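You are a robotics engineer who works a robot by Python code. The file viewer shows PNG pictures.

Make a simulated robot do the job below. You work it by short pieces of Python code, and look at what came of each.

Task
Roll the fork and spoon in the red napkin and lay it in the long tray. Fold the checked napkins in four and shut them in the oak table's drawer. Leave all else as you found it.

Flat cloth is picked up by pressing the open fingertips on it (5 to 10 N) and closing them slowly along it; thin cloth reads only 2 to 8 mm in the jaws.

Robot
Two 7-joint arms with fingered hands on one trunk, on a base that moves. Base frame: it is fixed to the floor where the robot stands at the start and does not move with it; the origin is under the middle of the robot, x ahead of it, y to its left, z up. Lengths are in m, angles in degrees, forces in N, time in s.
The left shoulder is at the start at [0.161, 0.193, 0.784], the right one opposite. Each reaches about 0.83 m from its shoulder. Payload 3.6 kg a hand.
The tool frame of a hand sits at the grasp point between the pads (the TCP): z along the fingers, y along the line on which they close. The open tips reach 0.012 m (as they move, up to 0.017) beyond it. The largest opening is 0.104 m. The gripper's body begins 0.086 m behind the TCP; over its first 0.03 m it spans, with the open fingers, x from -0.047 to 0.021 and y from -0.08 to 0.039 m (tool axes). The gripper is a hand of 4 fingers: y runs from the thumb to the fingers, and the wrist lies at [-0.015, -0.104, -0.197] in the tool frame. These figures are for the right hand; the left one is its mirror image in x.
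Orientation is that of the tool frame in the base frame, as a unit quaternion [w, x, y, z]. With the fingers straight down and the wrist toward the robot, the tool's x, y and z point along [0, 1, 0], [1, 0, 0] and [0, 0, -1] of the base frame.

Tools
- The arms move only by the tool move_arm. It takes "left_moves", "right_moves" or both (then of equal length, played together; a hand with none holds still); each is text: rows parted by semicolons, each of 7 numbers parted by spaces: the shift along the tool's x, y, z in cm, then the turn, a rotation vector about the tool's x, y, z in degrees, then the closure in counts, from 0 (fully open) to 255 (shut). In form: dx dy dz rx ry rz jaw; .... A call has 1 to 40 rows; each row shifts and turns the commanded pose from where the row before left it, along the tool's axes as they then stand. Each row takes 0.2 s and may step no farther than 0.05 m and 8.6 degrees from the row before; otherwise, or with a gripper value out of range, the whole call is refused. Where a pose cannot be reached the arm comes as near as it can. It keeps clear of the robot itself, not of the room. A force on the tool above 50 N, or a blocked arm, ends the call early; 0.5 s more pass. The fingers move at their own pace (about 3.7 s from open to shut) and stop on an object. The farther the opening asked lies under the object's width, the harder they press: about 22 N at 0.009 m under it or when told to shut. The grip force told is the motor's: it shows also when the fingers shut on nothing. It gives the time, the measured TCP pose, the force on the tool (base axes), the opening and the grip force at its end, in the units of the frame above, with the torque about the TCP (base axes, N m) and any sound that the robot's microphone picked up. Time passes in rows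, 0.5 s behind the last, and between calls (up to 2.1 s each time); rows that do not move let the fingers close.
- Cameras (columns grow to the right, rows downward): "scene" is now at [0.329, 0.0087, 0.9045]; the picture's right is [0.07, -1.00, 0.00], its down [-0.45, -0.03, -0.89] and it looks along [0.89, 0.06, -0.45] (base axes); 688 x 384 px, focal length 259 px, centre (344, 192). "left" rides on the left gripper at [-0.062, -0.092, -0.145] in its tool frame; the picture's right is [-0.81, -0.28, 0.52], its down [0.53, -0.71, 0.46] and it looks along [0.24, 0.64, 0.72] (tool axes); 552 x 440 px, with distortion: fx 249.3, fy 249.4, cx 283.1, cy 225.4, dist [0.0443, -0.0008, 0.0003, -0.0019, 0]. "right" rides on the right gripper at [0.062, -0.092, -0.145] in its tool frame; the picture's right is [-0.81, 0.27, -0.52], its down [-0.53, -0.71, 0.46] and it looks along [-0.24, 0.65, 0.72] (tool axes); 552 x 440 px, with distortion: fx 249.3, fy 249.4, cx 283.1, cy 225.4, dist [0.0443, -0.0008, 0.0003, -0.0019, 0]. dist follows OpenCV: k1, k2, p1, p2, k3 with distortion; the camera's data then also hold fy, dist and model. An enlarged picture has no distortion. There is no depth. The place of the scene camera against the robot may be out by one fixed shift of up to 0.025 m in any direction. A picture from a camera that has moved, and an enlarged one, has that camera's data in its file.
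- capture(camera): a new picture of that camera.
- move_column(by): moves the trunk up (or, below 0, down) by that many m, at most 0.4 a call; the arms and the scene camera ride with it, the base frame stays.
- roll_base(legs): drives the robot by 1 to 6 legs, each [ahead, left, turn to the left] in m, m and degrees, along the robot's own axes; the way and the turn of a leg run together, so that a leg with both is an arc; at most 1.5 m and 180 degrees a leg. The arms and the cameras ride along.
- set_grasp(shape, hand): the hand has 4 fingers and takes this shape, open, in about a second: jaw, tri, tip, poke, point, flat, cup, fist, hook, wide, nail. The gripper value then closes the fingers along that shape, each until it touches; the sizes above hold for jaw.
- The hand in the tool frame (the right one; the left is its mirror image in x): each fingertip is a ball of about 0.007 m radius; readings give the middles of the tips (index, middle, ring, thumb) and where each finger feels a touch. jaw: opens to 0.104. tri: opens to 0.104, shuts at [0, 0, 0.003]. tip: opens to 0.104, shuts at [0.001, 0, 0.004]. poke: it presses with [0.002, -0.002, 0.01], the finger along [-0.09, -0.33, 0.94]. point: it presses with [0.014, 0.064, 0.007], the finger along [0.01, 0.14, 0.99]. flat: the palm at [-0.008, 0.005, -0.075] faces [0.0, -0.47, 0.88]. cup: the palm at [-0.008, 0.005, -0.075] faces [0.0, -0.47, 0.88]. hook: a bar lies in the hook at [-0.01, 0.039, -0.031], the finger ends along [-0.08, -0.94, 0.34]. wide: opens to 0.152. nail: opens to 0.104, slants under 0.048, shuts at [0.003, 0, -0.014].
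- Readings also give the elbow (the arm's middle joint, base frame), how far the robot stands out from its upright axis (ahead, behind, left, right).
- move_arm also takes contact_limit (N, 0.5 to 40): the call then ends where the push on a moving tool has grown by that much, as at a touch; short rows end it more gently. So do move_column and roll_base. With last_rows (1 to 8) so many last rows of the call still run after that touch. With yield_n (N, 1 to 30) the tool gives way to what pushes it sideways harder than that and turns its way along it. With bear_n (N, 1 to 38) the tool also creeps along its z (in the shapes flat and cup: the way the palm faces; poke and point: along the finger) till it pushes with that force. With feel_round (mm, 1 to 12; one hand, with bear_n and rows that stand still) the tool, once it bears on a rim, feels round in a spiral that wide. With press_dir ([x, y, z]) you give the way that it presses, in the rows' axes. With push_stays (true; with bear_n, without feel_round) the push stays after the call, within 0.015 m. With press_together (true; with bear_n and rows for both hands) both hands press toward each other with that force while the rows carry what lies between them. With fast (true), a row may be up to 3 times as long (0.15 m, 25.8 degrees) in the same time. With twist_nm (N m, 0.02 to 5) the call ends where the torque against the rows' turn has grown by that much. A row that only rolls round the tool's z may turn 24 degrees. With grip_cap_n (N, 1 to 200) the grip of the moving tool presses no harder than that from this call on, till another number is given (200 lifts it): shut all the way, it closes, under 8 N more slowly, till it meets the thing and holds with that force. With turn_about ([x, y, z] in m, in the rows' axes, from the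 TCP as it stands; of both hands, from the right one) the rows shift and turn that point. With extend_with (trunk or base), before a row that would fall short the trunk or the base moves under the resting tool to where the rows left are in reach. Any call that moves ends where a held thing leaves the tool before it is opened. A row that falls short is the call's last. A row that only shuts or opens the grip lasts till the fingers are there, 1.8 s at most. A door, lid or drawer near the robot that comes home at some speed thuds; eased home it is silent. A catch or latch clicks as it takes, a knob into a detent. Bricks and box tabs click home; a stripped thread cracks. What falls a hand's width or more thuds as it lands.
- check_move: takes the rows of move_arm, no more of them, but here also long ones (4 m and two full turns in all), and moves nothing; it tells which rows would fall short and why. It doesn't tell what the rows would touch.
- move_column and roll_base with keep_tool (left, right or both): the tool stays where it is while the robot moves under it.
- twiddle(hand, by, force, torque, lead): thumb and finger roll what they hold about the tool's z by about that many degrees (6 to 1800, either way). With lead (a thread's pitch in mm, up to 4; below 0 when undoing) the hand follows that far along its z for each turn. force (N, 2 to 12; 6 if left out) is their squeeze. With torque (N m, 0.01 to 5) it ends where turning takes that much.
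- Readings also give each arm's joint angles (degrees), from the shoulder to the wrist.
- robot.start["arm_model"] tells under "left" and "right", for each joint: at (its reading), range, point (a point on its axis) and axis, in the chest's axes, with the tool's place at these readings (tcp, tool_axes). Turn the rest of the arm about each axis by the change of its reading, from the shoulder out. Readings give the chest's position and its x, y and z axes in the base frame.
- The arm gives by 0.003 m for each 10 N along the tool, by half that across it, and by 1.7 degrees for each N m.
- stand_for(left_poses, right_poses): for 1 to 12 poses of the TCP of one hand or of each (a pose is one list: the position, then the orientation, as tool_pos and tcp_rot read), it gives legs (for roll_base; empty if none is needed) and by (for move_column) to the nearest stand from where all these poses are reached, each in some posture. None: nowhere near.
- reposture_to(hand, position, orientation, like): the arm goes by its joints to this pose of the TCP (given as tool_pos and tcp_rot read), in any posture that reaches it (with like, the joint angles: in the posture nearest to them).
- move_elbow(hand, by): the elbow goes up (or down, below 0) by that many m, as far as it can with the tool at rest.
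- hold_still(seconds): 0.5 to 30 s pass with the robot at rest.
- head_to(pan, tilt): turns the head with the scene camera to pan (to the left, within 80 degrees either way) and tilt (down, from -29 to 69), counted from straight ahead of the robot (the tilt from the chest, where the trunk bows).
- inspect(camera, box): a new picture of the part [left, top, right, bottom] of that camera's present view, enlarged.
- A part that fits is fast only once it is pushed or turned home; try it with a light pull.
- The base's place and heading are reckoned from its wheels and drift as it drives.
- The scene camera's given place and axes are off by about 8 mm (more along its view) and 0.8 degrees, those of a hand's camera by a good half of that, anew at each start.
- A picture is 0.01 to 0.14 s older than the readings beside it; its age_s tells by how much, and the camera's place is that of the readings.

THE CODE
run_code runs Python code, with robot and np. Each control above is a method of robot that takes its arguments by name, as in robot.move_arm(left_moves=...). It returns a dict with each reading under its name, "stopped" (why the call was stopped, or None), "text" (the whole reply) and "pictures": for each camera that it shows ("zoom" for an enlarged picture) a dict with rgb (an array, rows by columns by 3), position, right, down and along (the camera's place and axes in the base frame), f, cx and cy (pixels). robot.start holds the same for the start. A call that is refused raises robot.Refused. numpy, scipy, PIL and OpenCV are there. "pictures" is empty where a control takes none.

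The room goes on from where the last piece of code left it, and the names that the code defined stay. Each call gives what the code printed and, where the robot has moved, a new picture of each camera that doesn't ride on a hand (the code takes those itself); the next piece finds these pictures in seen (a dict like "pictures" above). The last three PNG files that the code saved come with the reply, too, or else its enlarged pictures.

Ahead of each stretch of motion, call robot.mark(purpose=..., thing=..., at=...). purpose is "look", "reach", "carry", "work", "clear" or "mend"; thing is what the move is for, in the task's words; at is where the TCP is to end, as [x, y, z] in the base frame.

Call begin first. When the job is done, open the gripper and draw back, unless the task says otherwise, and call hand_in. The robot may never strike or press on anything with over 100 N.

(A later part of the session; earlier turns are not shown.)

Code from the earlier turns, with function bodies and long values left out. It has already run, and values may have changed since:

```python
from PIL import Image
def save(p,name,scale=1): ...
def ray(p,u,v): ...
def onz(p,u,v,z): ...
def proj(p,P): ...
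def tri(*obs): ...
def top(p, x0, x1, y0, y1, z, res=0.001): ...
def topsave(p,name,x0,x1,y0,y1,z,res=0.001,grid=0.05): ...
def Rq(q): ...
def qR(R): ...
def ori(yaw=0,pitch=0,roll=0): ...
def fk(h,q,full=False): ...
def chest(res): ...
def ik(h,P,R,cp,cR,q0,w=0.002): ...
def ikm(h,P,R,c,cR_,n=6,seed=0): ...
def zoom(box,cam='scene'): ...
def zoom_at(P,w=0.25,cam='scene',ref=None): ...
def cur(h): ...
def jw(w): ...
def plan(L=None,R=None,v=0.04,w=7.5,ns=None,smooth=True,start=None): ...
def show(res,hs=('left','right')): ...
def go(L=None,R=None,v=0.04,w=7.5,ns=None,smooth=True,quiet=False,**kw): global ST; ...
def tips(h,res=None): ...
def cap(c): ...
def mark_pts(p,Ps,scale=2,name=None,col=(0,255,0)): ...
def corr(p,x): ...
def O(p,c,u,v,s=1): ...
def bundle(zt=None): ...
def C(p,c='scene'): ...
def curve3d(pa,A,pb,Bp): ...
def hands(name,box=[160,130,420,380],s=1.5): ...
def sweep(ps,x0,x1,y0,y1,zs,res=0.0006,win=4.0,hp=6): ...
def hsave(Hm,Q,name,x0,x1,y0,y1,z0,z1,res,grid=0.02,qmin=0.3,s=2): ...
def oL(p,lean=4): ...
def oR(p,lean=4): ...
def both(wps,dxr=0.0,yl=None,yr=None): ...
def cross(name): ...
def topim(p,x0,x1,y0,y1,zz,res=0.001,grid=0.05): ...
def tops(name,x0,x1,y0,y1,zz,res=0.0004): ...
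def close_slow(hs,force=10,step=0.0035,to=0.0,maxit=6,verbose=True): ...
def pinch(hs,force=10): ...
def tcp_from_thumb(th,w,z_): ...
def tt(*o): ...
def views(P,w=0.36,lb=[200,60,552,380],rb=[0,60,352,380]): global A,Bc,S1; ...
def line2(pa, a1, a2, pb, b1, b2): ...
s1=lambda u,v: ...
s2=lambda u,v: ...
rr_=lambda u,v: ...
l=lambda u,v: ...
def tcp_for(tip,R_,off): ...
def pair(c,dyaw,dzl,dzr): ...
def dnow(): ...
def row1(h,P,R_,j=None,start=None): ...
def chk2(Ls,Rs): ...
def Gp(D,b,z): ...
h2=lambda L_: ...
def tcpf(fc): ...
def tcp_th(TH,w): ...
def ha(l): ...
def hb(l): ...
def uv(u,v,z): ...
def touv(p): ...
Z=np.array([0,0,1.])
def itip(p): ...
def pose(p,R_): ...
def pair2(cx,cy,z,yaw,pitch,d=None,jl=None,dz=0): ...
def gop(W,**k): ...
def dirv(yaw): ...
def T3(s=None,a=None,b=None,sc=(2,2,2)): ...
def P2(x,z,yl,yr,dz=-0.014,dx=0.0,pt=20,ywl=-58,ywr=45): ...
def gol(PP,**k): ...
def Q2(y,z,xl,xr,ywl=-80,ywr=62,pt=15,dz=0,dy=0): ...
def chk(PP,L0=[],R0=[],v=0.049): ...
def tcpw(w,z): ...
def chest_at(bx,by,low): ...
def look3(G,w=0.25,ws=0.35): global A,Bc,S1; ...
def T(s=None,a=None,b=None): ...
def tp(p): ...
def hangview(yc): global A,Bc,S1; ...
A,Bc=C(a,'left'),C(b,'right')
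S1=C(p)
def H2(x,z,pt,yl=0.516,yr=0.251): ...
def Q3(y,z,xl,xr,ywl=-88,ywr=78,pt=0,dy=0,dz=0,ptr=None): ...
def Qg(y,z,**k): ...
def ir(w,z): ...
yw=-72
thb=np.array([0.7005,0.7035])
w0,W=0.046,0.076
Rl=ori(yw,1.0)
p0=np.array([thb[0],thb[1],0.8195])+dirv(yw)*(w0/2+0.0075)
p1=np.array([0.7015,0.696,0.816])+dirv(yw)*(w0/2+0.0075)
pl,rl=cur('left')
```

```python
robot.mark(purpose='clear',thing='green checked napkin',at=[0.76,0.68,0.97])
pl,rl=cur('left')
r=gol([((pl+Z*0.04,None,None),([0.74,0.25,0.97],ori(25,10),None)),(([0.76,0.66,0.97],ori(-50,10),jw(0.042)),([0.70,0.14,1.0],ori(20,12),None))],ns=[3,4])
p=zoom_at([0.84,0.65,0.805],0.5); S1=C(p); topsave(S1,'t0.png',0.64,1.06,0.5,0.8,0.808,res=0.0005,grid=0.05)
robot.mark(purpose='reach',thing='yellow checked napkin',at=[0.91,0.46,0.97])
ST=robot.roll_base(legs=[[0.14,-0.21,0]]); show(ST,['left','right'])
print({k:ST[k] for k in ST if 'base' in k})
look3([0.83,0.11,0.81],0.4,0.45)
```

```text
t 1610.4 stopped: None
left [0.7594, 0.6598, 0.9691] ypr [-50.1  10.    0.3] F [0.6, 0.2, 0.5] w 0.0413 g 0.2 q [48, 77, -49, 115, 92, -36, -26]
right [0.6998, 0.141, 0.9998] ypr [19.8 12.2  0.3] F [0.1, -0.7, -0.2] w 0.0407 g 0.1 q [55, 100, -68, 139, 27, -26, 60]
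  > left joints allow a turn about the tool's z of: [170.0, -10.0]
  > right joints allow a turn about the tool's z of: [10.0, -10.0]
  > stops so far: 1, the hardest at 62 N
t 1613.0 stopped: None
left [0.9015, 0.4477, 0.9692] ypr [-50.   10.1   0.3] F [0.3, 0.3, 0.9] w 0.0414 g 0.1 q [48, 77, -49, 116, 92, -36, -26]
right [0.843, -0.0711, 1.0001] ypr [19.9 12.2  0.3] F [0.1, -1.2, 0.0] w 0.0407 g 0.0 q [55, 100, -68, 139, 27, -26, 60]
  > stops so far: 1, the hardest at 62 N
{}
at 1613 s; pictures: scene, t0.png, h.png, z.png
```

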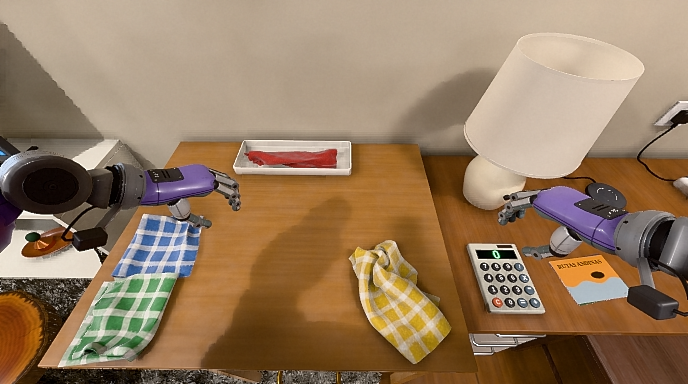

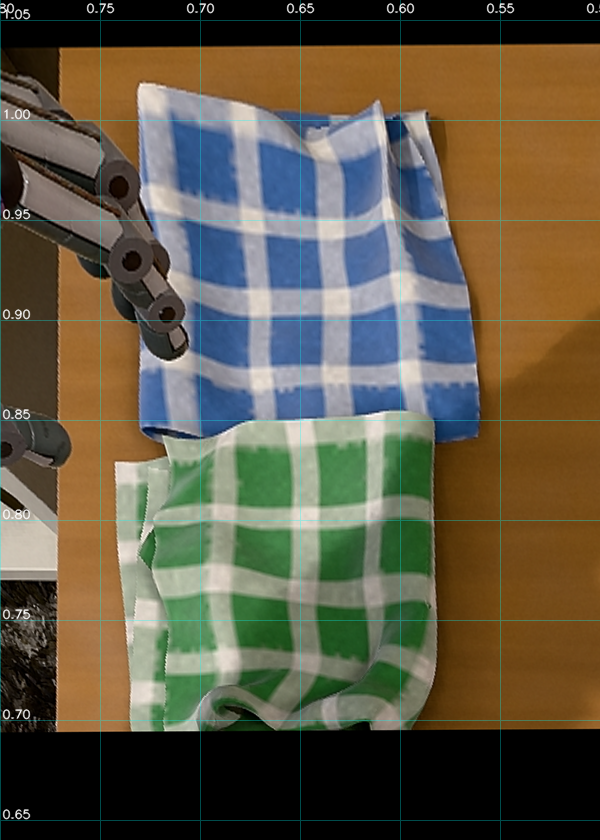

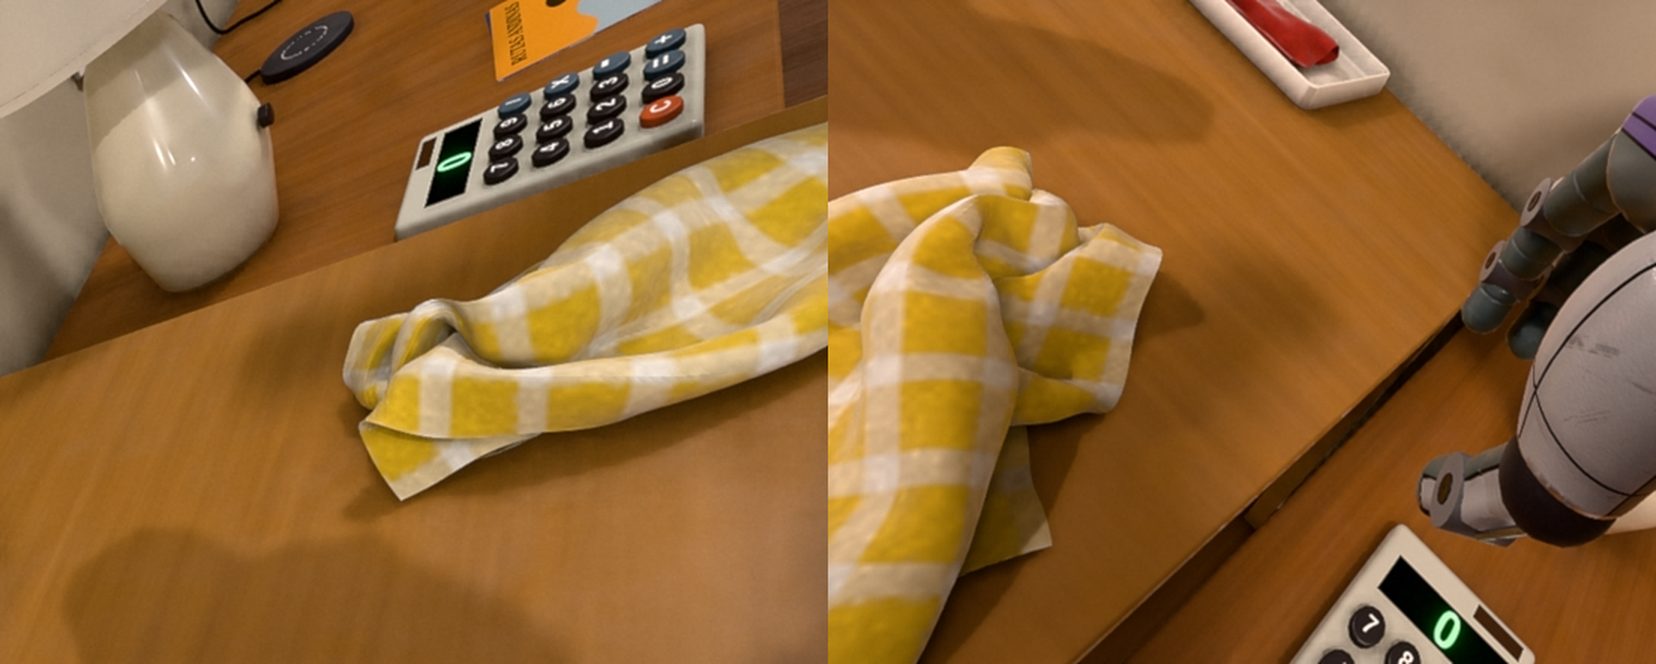

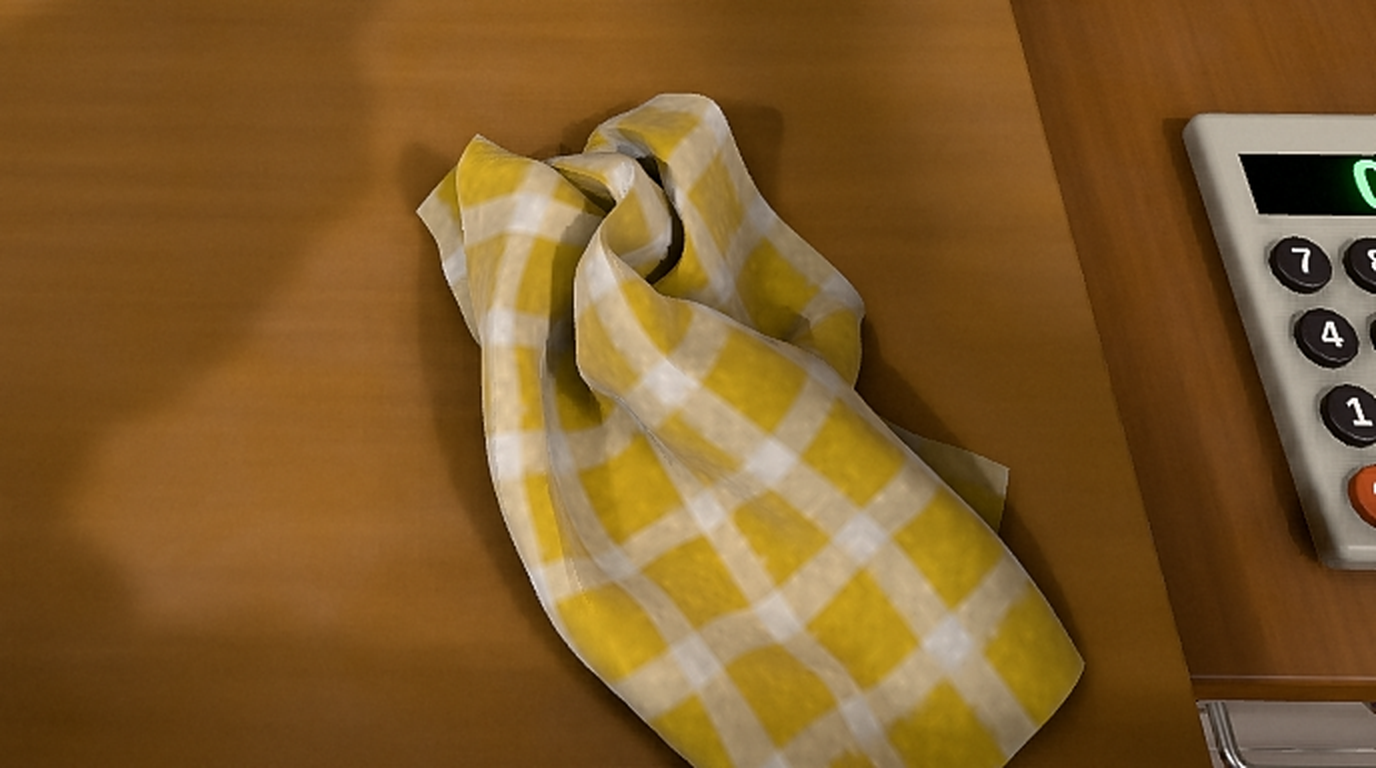

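```python
print('left corner',T(s=(417,210),a=(401,499)))
print('right corner',T(s=(1008,467),b=(1051,545)))
print('far corner',T(s=(712,100),b=(1162,250),a=(358,324)), T(s=(712,100),b=(1162,250)))
print('far2',T(s=(655,97),b=(1107,225)))
print('peak',T(s=(478,135),a=(360,424)))
p=zoom_at([0.81,0.11,0.81],0.55); save(p,'z.png',2); S2=C(p)
a=zoom_at([0.9,0.16,0.81],0.18,'left'); b=zoom_at([0.89,0.12,0.81],0.2,'right')
H=min(a['rgb'].shape[0],b['rgb'].shape[0])
im=Image.fromarray(np.hstack([a['rgb'][:H],b['rgb'][:H]]).astype('uint8')); im.resize((int(im.width*1.5),int(im.height*1.5)),Image.LANCZOS).save('h.png')
topsave(S2,'t.png',0.66,0.98,-0.05,0.27,0.81,res=0.0004,grid=0.02)
```

```text
left corner ([0.8922, 0.2032, 0.8042], [0.0002, 0.0002])
right corner ([0.8043, 0.0091, 0.7995], [0.0007, 0.0007])
far corner ([0.9214, 0.0987, 0.8354], [0.0013, 0.0007, 0.0008]) ([0.9202, 0.0984, 0.8367], [0.0009, 0.0009])
far2 ([0.91, 0.1214, 0.8438], [0.0056, 0.0056])
peak ([0.9055, 0.1822, 0.8363], [0.0003, 0.0003])
at 1613 s; pictures: z.png, h.png, t.png
```

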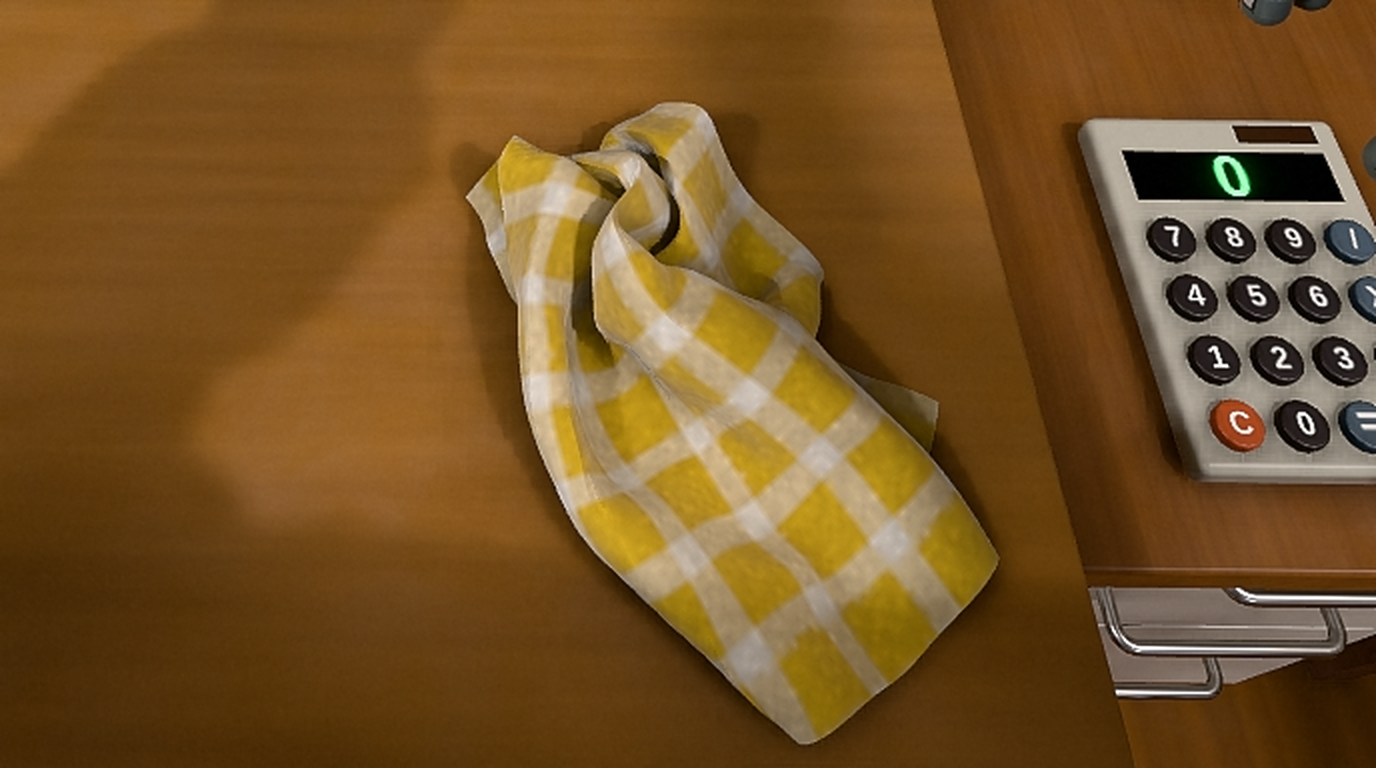

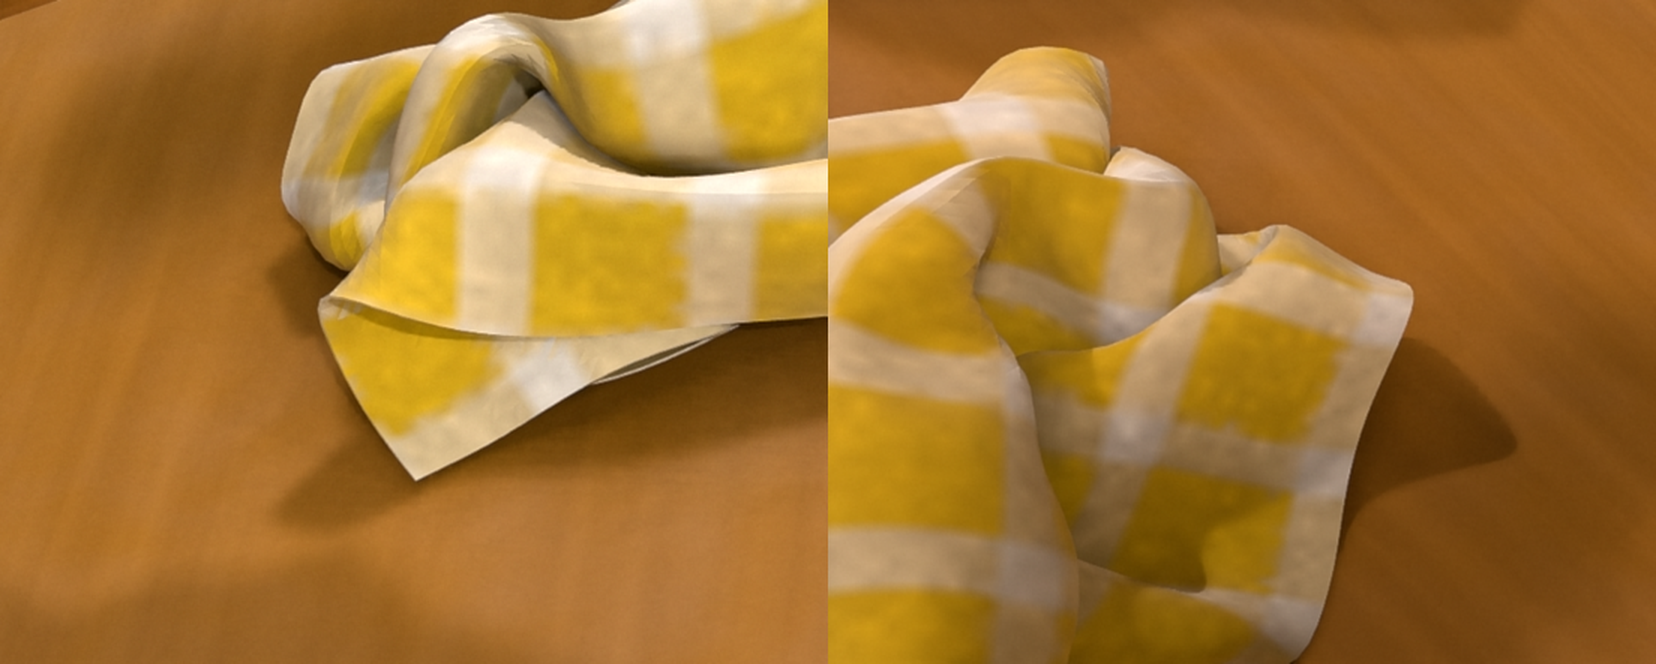

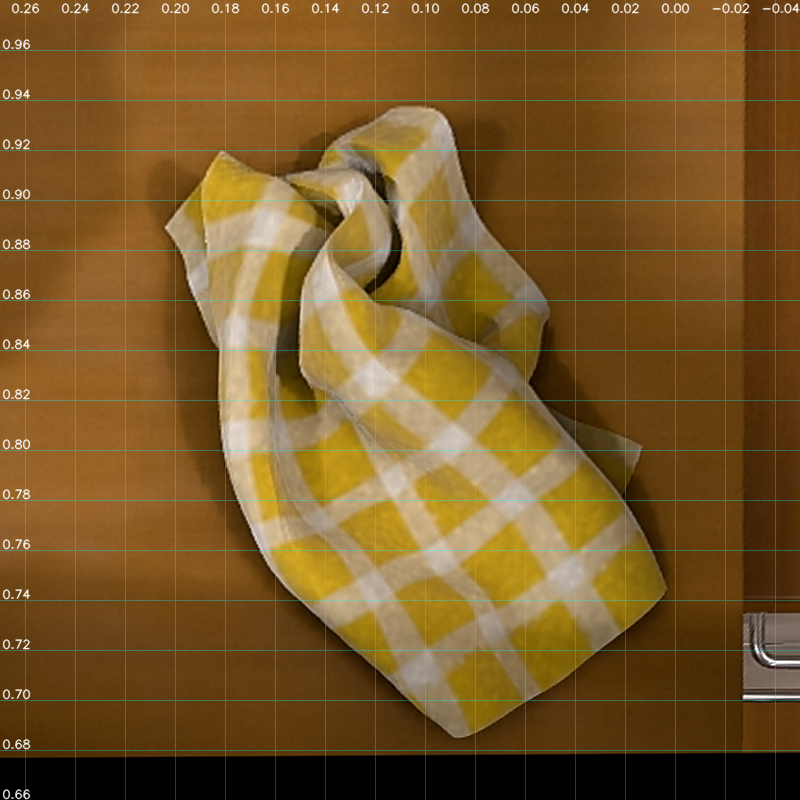

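```python
print(ST['left_fingertips'])
off=np.array(ST['left_fingertips'][3])
Ra=ori(-38,16)
tp=np.array([0.8885,0.1955,0.812])
robot.mark(purpose='reach',thing='yellow checked napkin',at=list(tcp_for(tp,Ra,off)))
L=[(tcp_for(tp+[0,0.06,0.09],Ra,off),Ra,jw(0.042)),(tcp_for(tp+[0,0.006,0.022],Ra,off),Ra,None)]
m,e,n=plan(L,None,ns=[6,4]); t=robot.check_move(**m)['text']; print(t[:300])
if 'every row' in t[:30]:
    r=go(L=L,ns=[6,4]); print(tips('left'))
    look3([0.89,0.19,0.815],0.18,0.25)
```

```text
[[-0.0059, 0.0282, 0.0041], [0.0113, 0.0279, 0.0038], [0.0275, 0.0285, 0.001], [0.0001, -0.0295, 0.003]]
every row is in reach
left fingertips at the last pose, as now bent (base frame): [[0.929, 0.162, 0.849], [0.939, 0.176, 0.849], [0.95, 0.189, 0.853], [0.889, 0.201, 0.834]]
t 1615.9 stopped: None
left [0.9102, 0.1845, 0.8455] ypr [-38.   15.9  -0.1] F [0.5, 0.4, 0.4] w 0.0416 g 0.1 q [36, 28, -56, 108, 11, -46, 27]
  > left joints allow a turn about the tool's z of: [250.0, -60.0]
  > stops so far: 1, the hardest at 62 N
[[0.9288 0.1625 0.8493]
 [0.9391 0.1762 0.8495]
 [0.949  0.1891 0.8523]
 [0.8886 0.2015 0.8345]]
at 1616 s; pictures: scene, h.png, z.png
```

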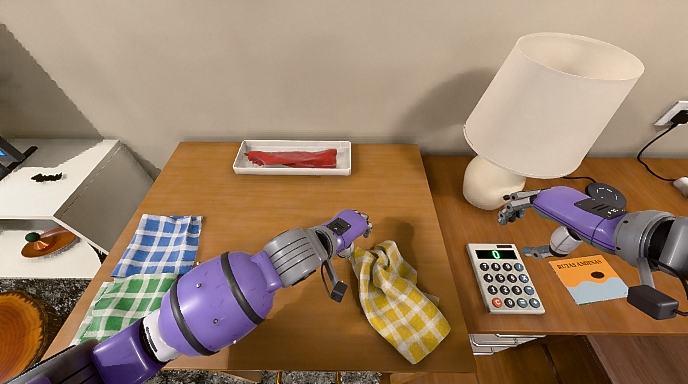

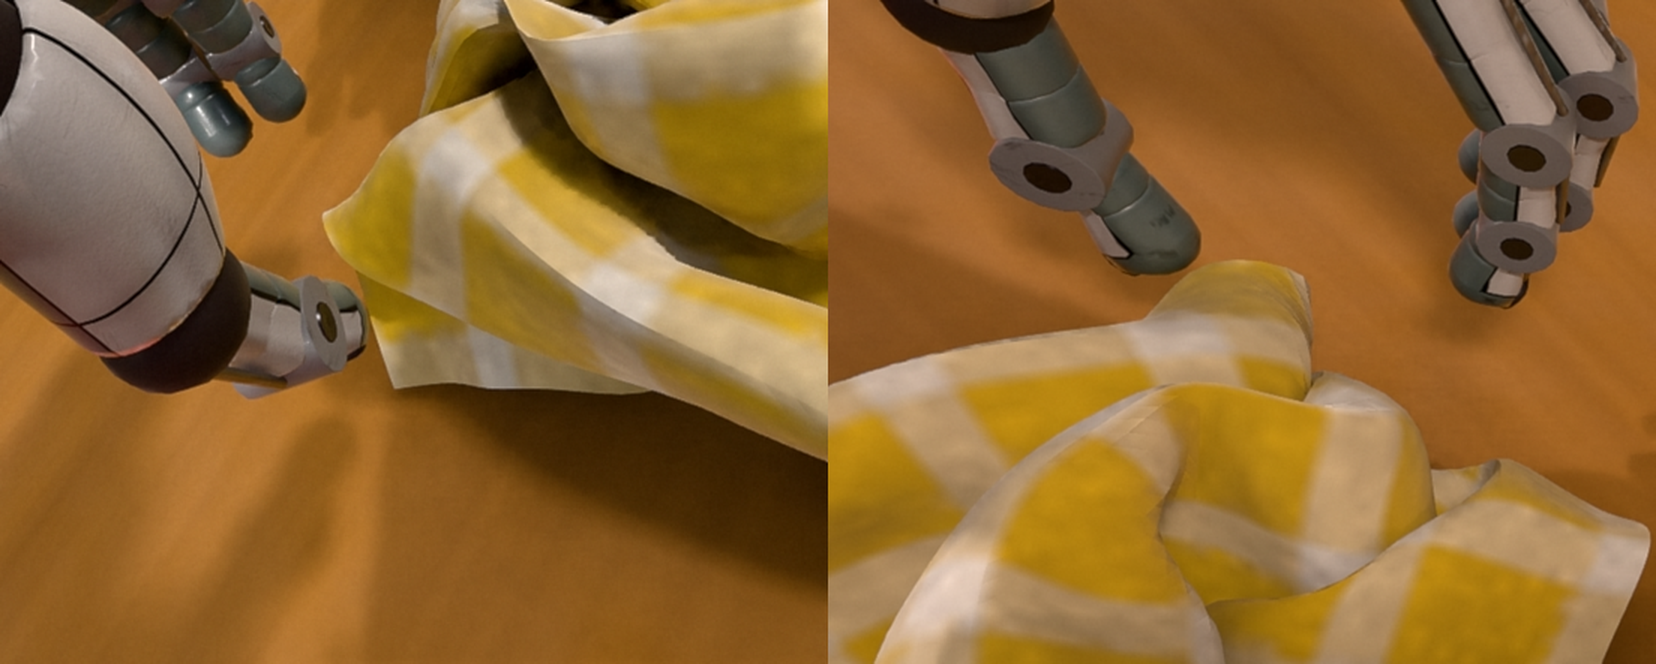

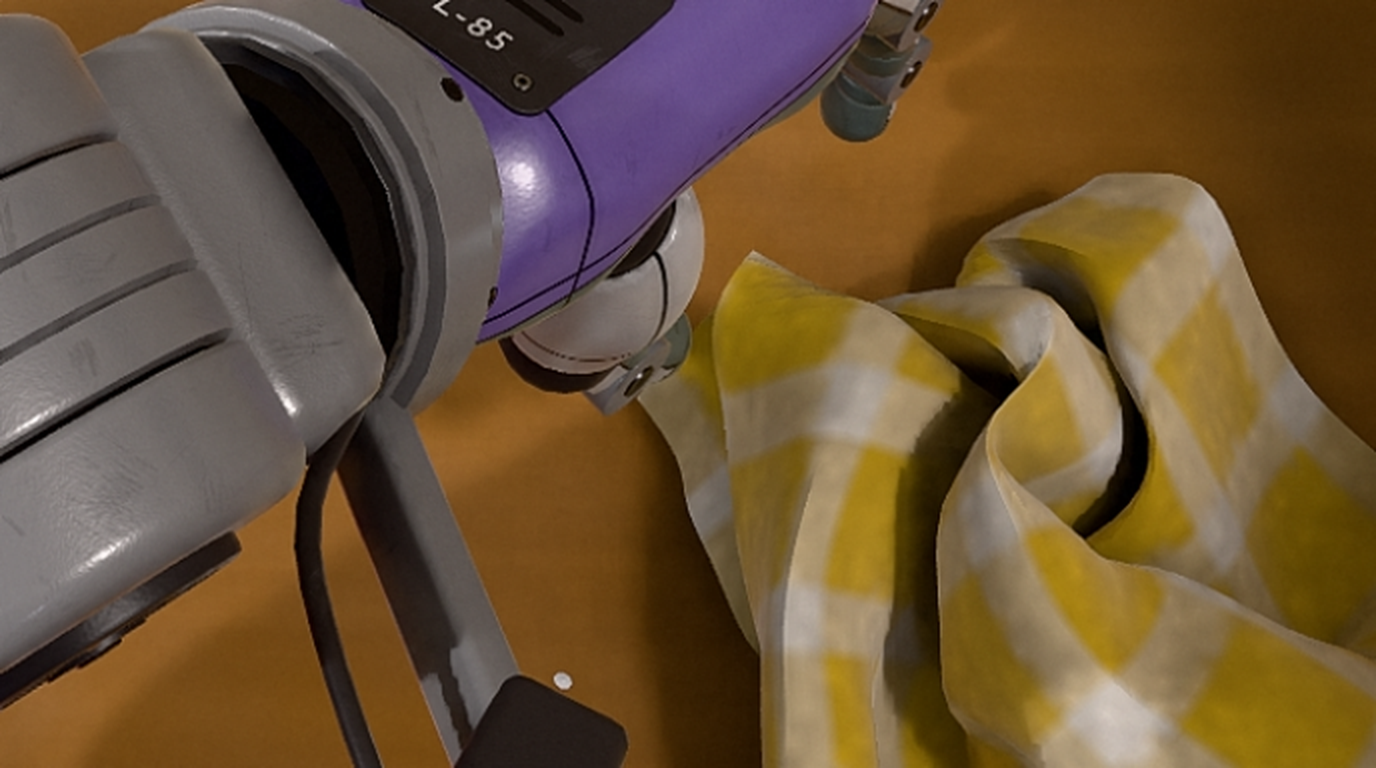

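```python
tp=np.array([0.885,0.1915,0.8095])
robot.mark(purpose='work',thing='yellow checked napkin',at=[0.925,0.215,0.817])
r=go(L=[(tcp_for([0.886,0.1955,0.822],Ra,off),None),(tcp_for(tp,Ra,off),None)],ns=[2,3],quiet=True)
r=go(L=[(None,None)],ns=[5],bear_n=3); print(tips('left'))
look3([0.89,0.19,0.815],0.18,0.25)
```

```text
t 1618.5 stopped: None
left [0.907, 0.1745, 0.8198] ypr [-38.   15.8  -0. ] F [0.3, 0.6, 4.2] w 0.0413 g 0.0 q [35, 26, -57, 103, 8, -42, 28]
  > left_mean force: [0.31, 0.62, 2.48]
  > left_touch: [-, -, -, [-0.0044, -0.0316, 0.0119]]
  > right_mean force: [0.3, -0.97, 0.11]
  > left joints allow a turn about the tool's z of: [40.0, -50.0]
  > stops so far: 1, the hardest at 62 N
[[0.9256 0.1525 0.8236]
 [0.9359 0.1662 0.8238]
 [0.9458 0.1791 0.8266]
 [0.8865 0.1906 0.8095]]
at 1619 s; pictures: scene, h.png, z.png
```

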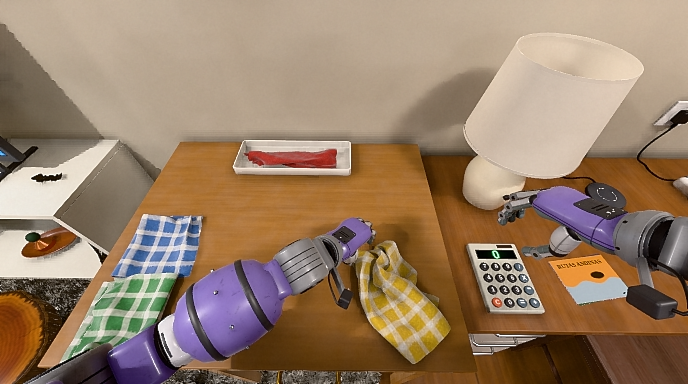

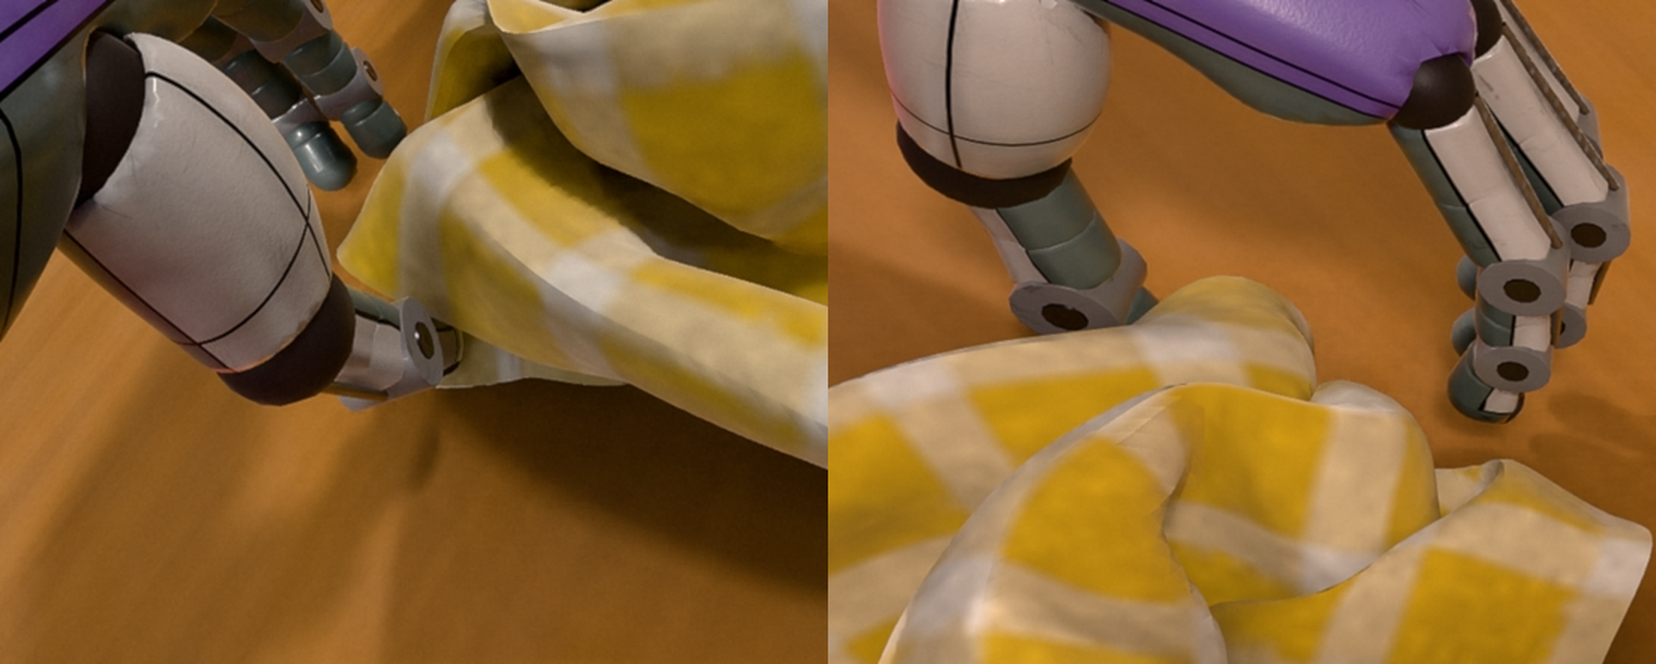

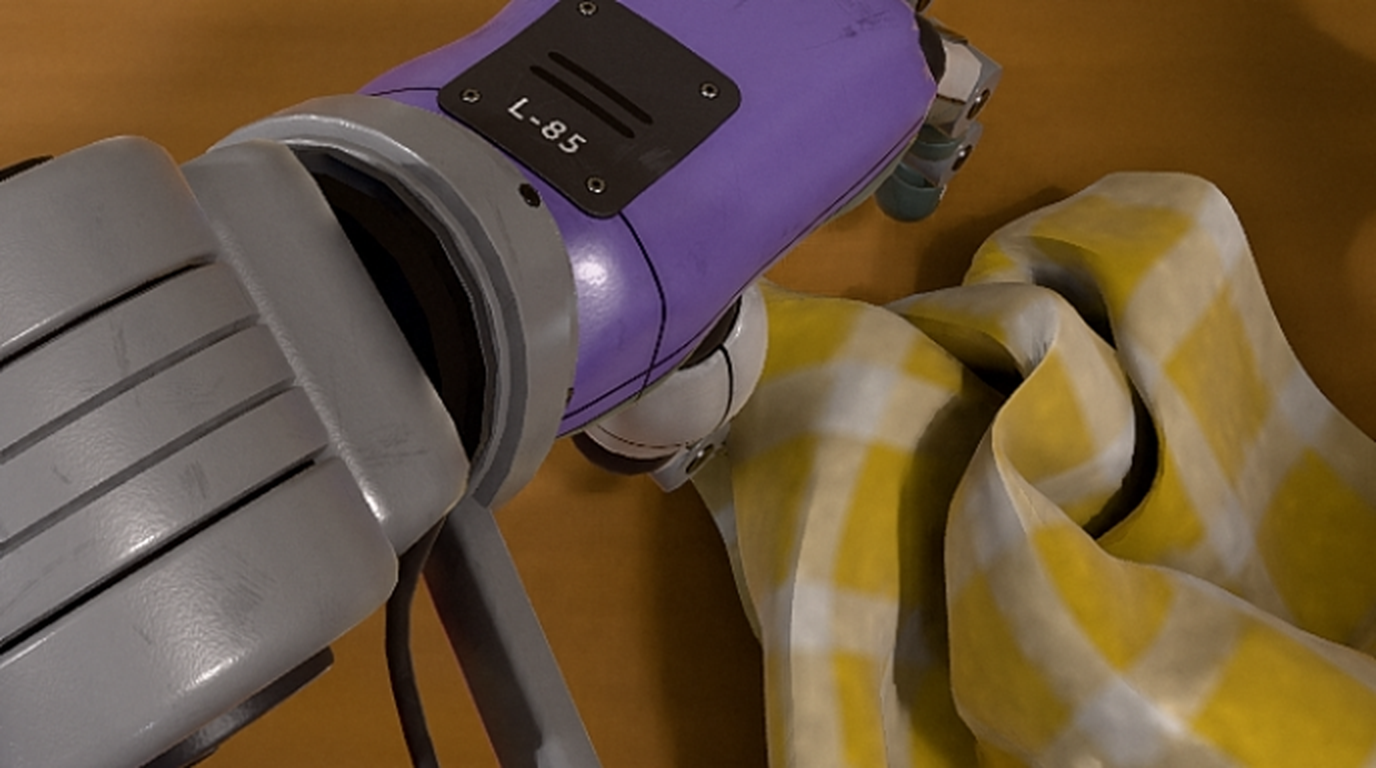

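```python
t0=tips('left')[3]
d=np.array([0.45,0.89,0]); 
L=[(tcp_for(t0+d*0.06,ori(-50,16),off),ori(-50,16)),(tcp_for(t0+d*0.14,ori(-85,16),off),ori(-85,16))]
m,e,n=plan(L,None,ns=[7,9]); t=robot.check_move(**m)['text']; print(t[:300])
if 'every row' in t[:30]:
    robot.mark(purpose='work',thing='yellow checked napkin',at=list(L[-1][0]))
    r=go(L=L,ns=[7,9],bear_n=3); print(tips('left'))
    look3([0.92,0.25,0.81],0.3,0.5)
```

```text
every row is in reach
left fingertips at the last pose, as now bent (base frame): [[0.949, 0.259, 0.823], [0.965, 0.26, 0.823], [0.982, 0.262, 0.827], [0.95, 0.313, 0.809]]
t 1622.3 stopped: None
left [0.9537, 0.2862, 0.8202] ypr [-84.8  16.   -0.2] F [-0.8, -2.1, 7.5] w 0.0412 g 0.1 q [65, 36, -75, 69, 122, -47, -86]
  > left_touch: [-, -, -, [-0.0021, -0.0322, 0.0123]]
  > left joints allow a turn about the tool's z of: [100.0, -30.0]
  > stops so far: 1, the hardest at 62 N
[[0.9504 0.2575 0.824 ]
 [0.9675 0.2595 0.8242]
 [0.9836 0.2611 0.827 ]
 [0.9525 0.3116 0.8105]]
at 1622 s; pictures: scene, h.png, z.png
```

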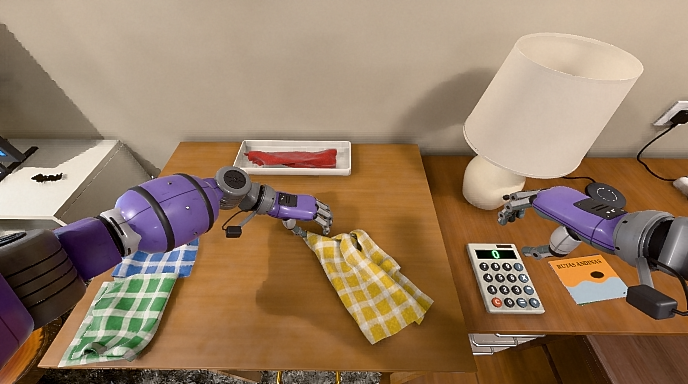

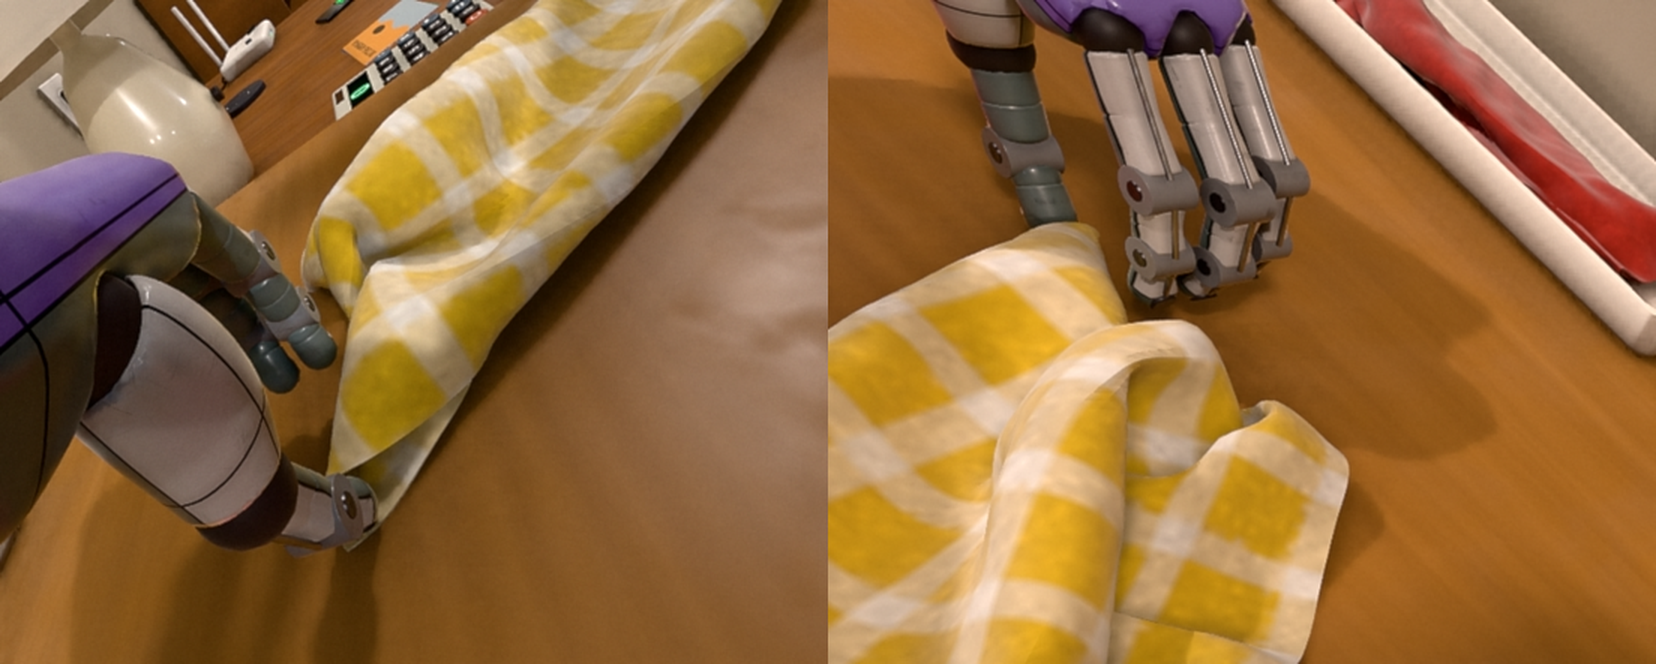

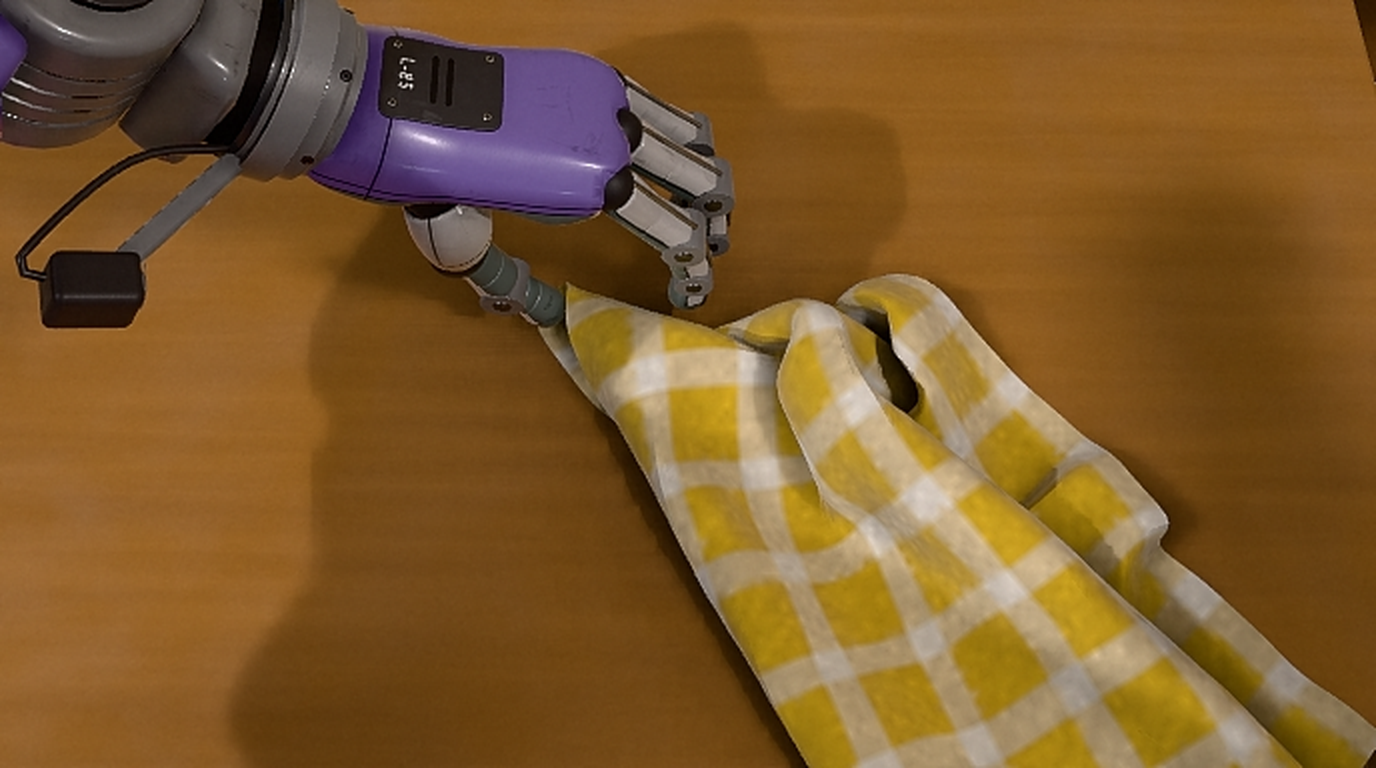

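```python
print('peak',T(s=(568,287),a=(328,472),b=(1092,226)))
print('cross1',T(s=(652,372),a=(402,318),b=(1005,265)))
print('cross2',T(s=(760,362),a=(425,255)))
print('hem',T(s=(718,328),a=(352,318)))
print('tip',onz(A,350/1.5,548/1.5,0.802))
p=zoom_at([0.88,0.2,0.81],0.55); save(p,'z.png',2); S2=C(p)
topsave(S2,'t.png',0.7,1.04,0.0,0.38,0.815,res=0.0005,grid=0.02)
```

```text
peak ([0.957, 0.3028, 0.815], [0.0017, 0.0017, 0.0018])
cross1 ([0.9145, 0.2701, 0.8273], [0.0014, 0.0019, 0.0023])
cross2 ([0.912, 0.2311, 0.8232], [0.0082, 0.0082])
hem ([0.937, 0.2459, 0.8206], [0.0003, 0.0003])
tip [0.9576 0.3201 0.802 ]
at 1622 s; pictures: z.png, t.png
```

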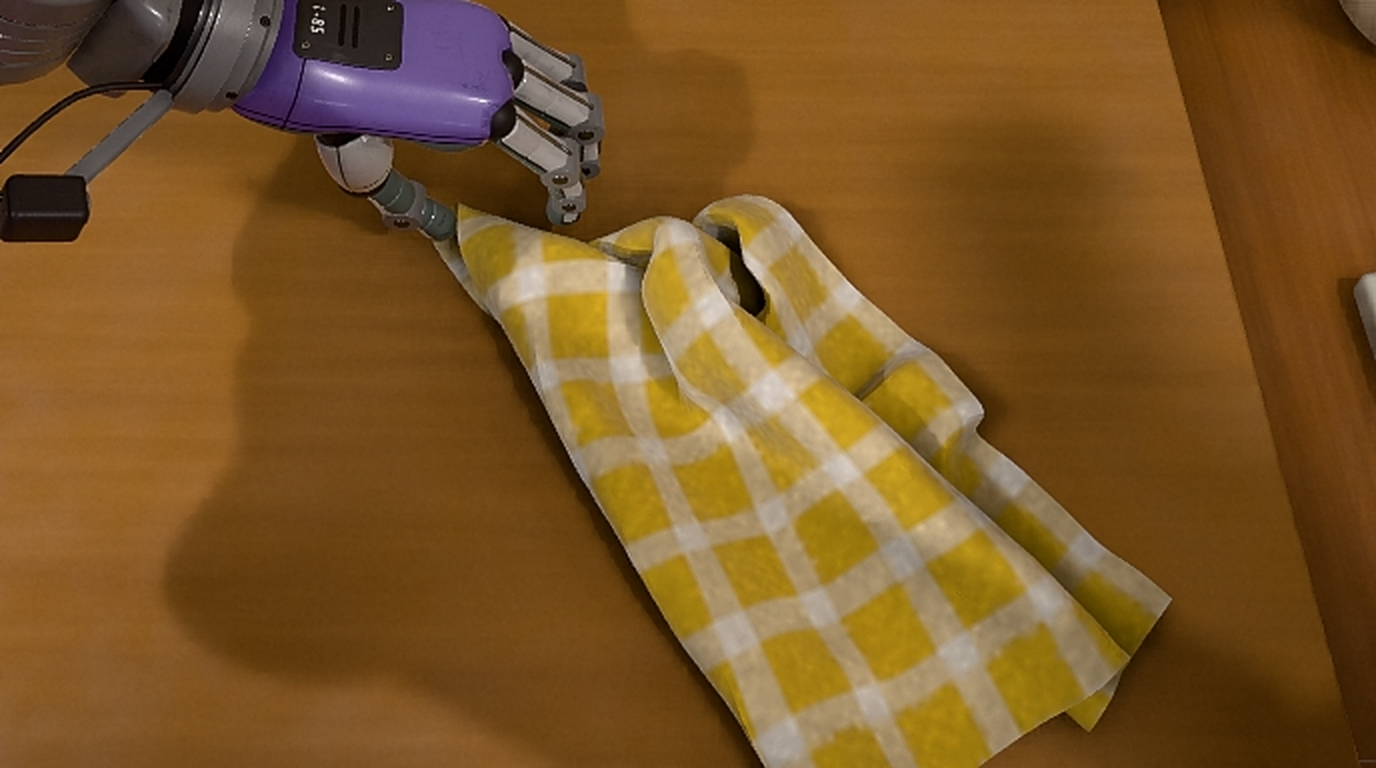

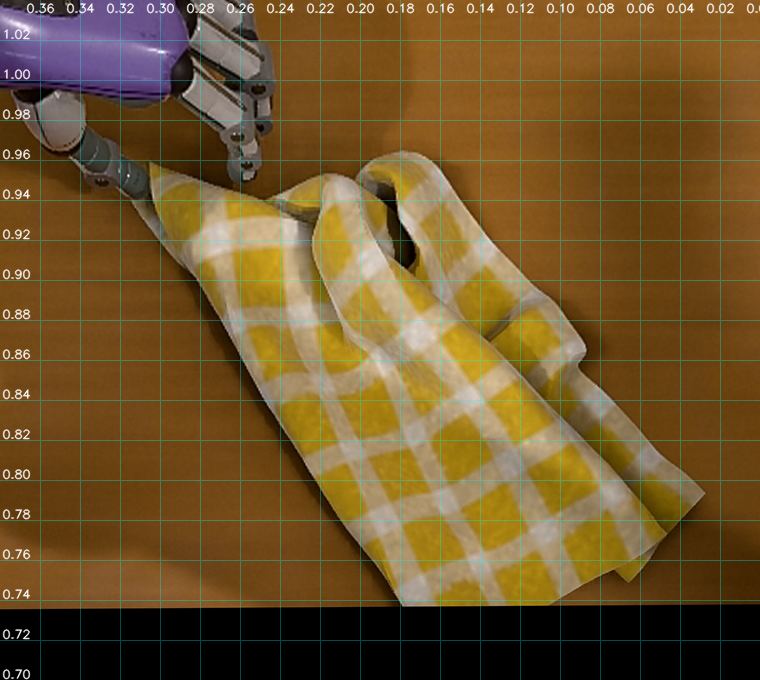

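```python
look3([0.81,0.05,0.805],0.2,0.22)
print(onz(S2,1171/2,599/2,0.802),onz(S2,1090/2,540/2,0.803),onz(S2,1128/2,655/2,0.803))
```

```text
[0.797  0.0231 0.802 ] [0.8183 0.0498 0.803 ] [0.7768 0.0434 0.803 ]
at 1622 s; pictures: h.png, z.png
```

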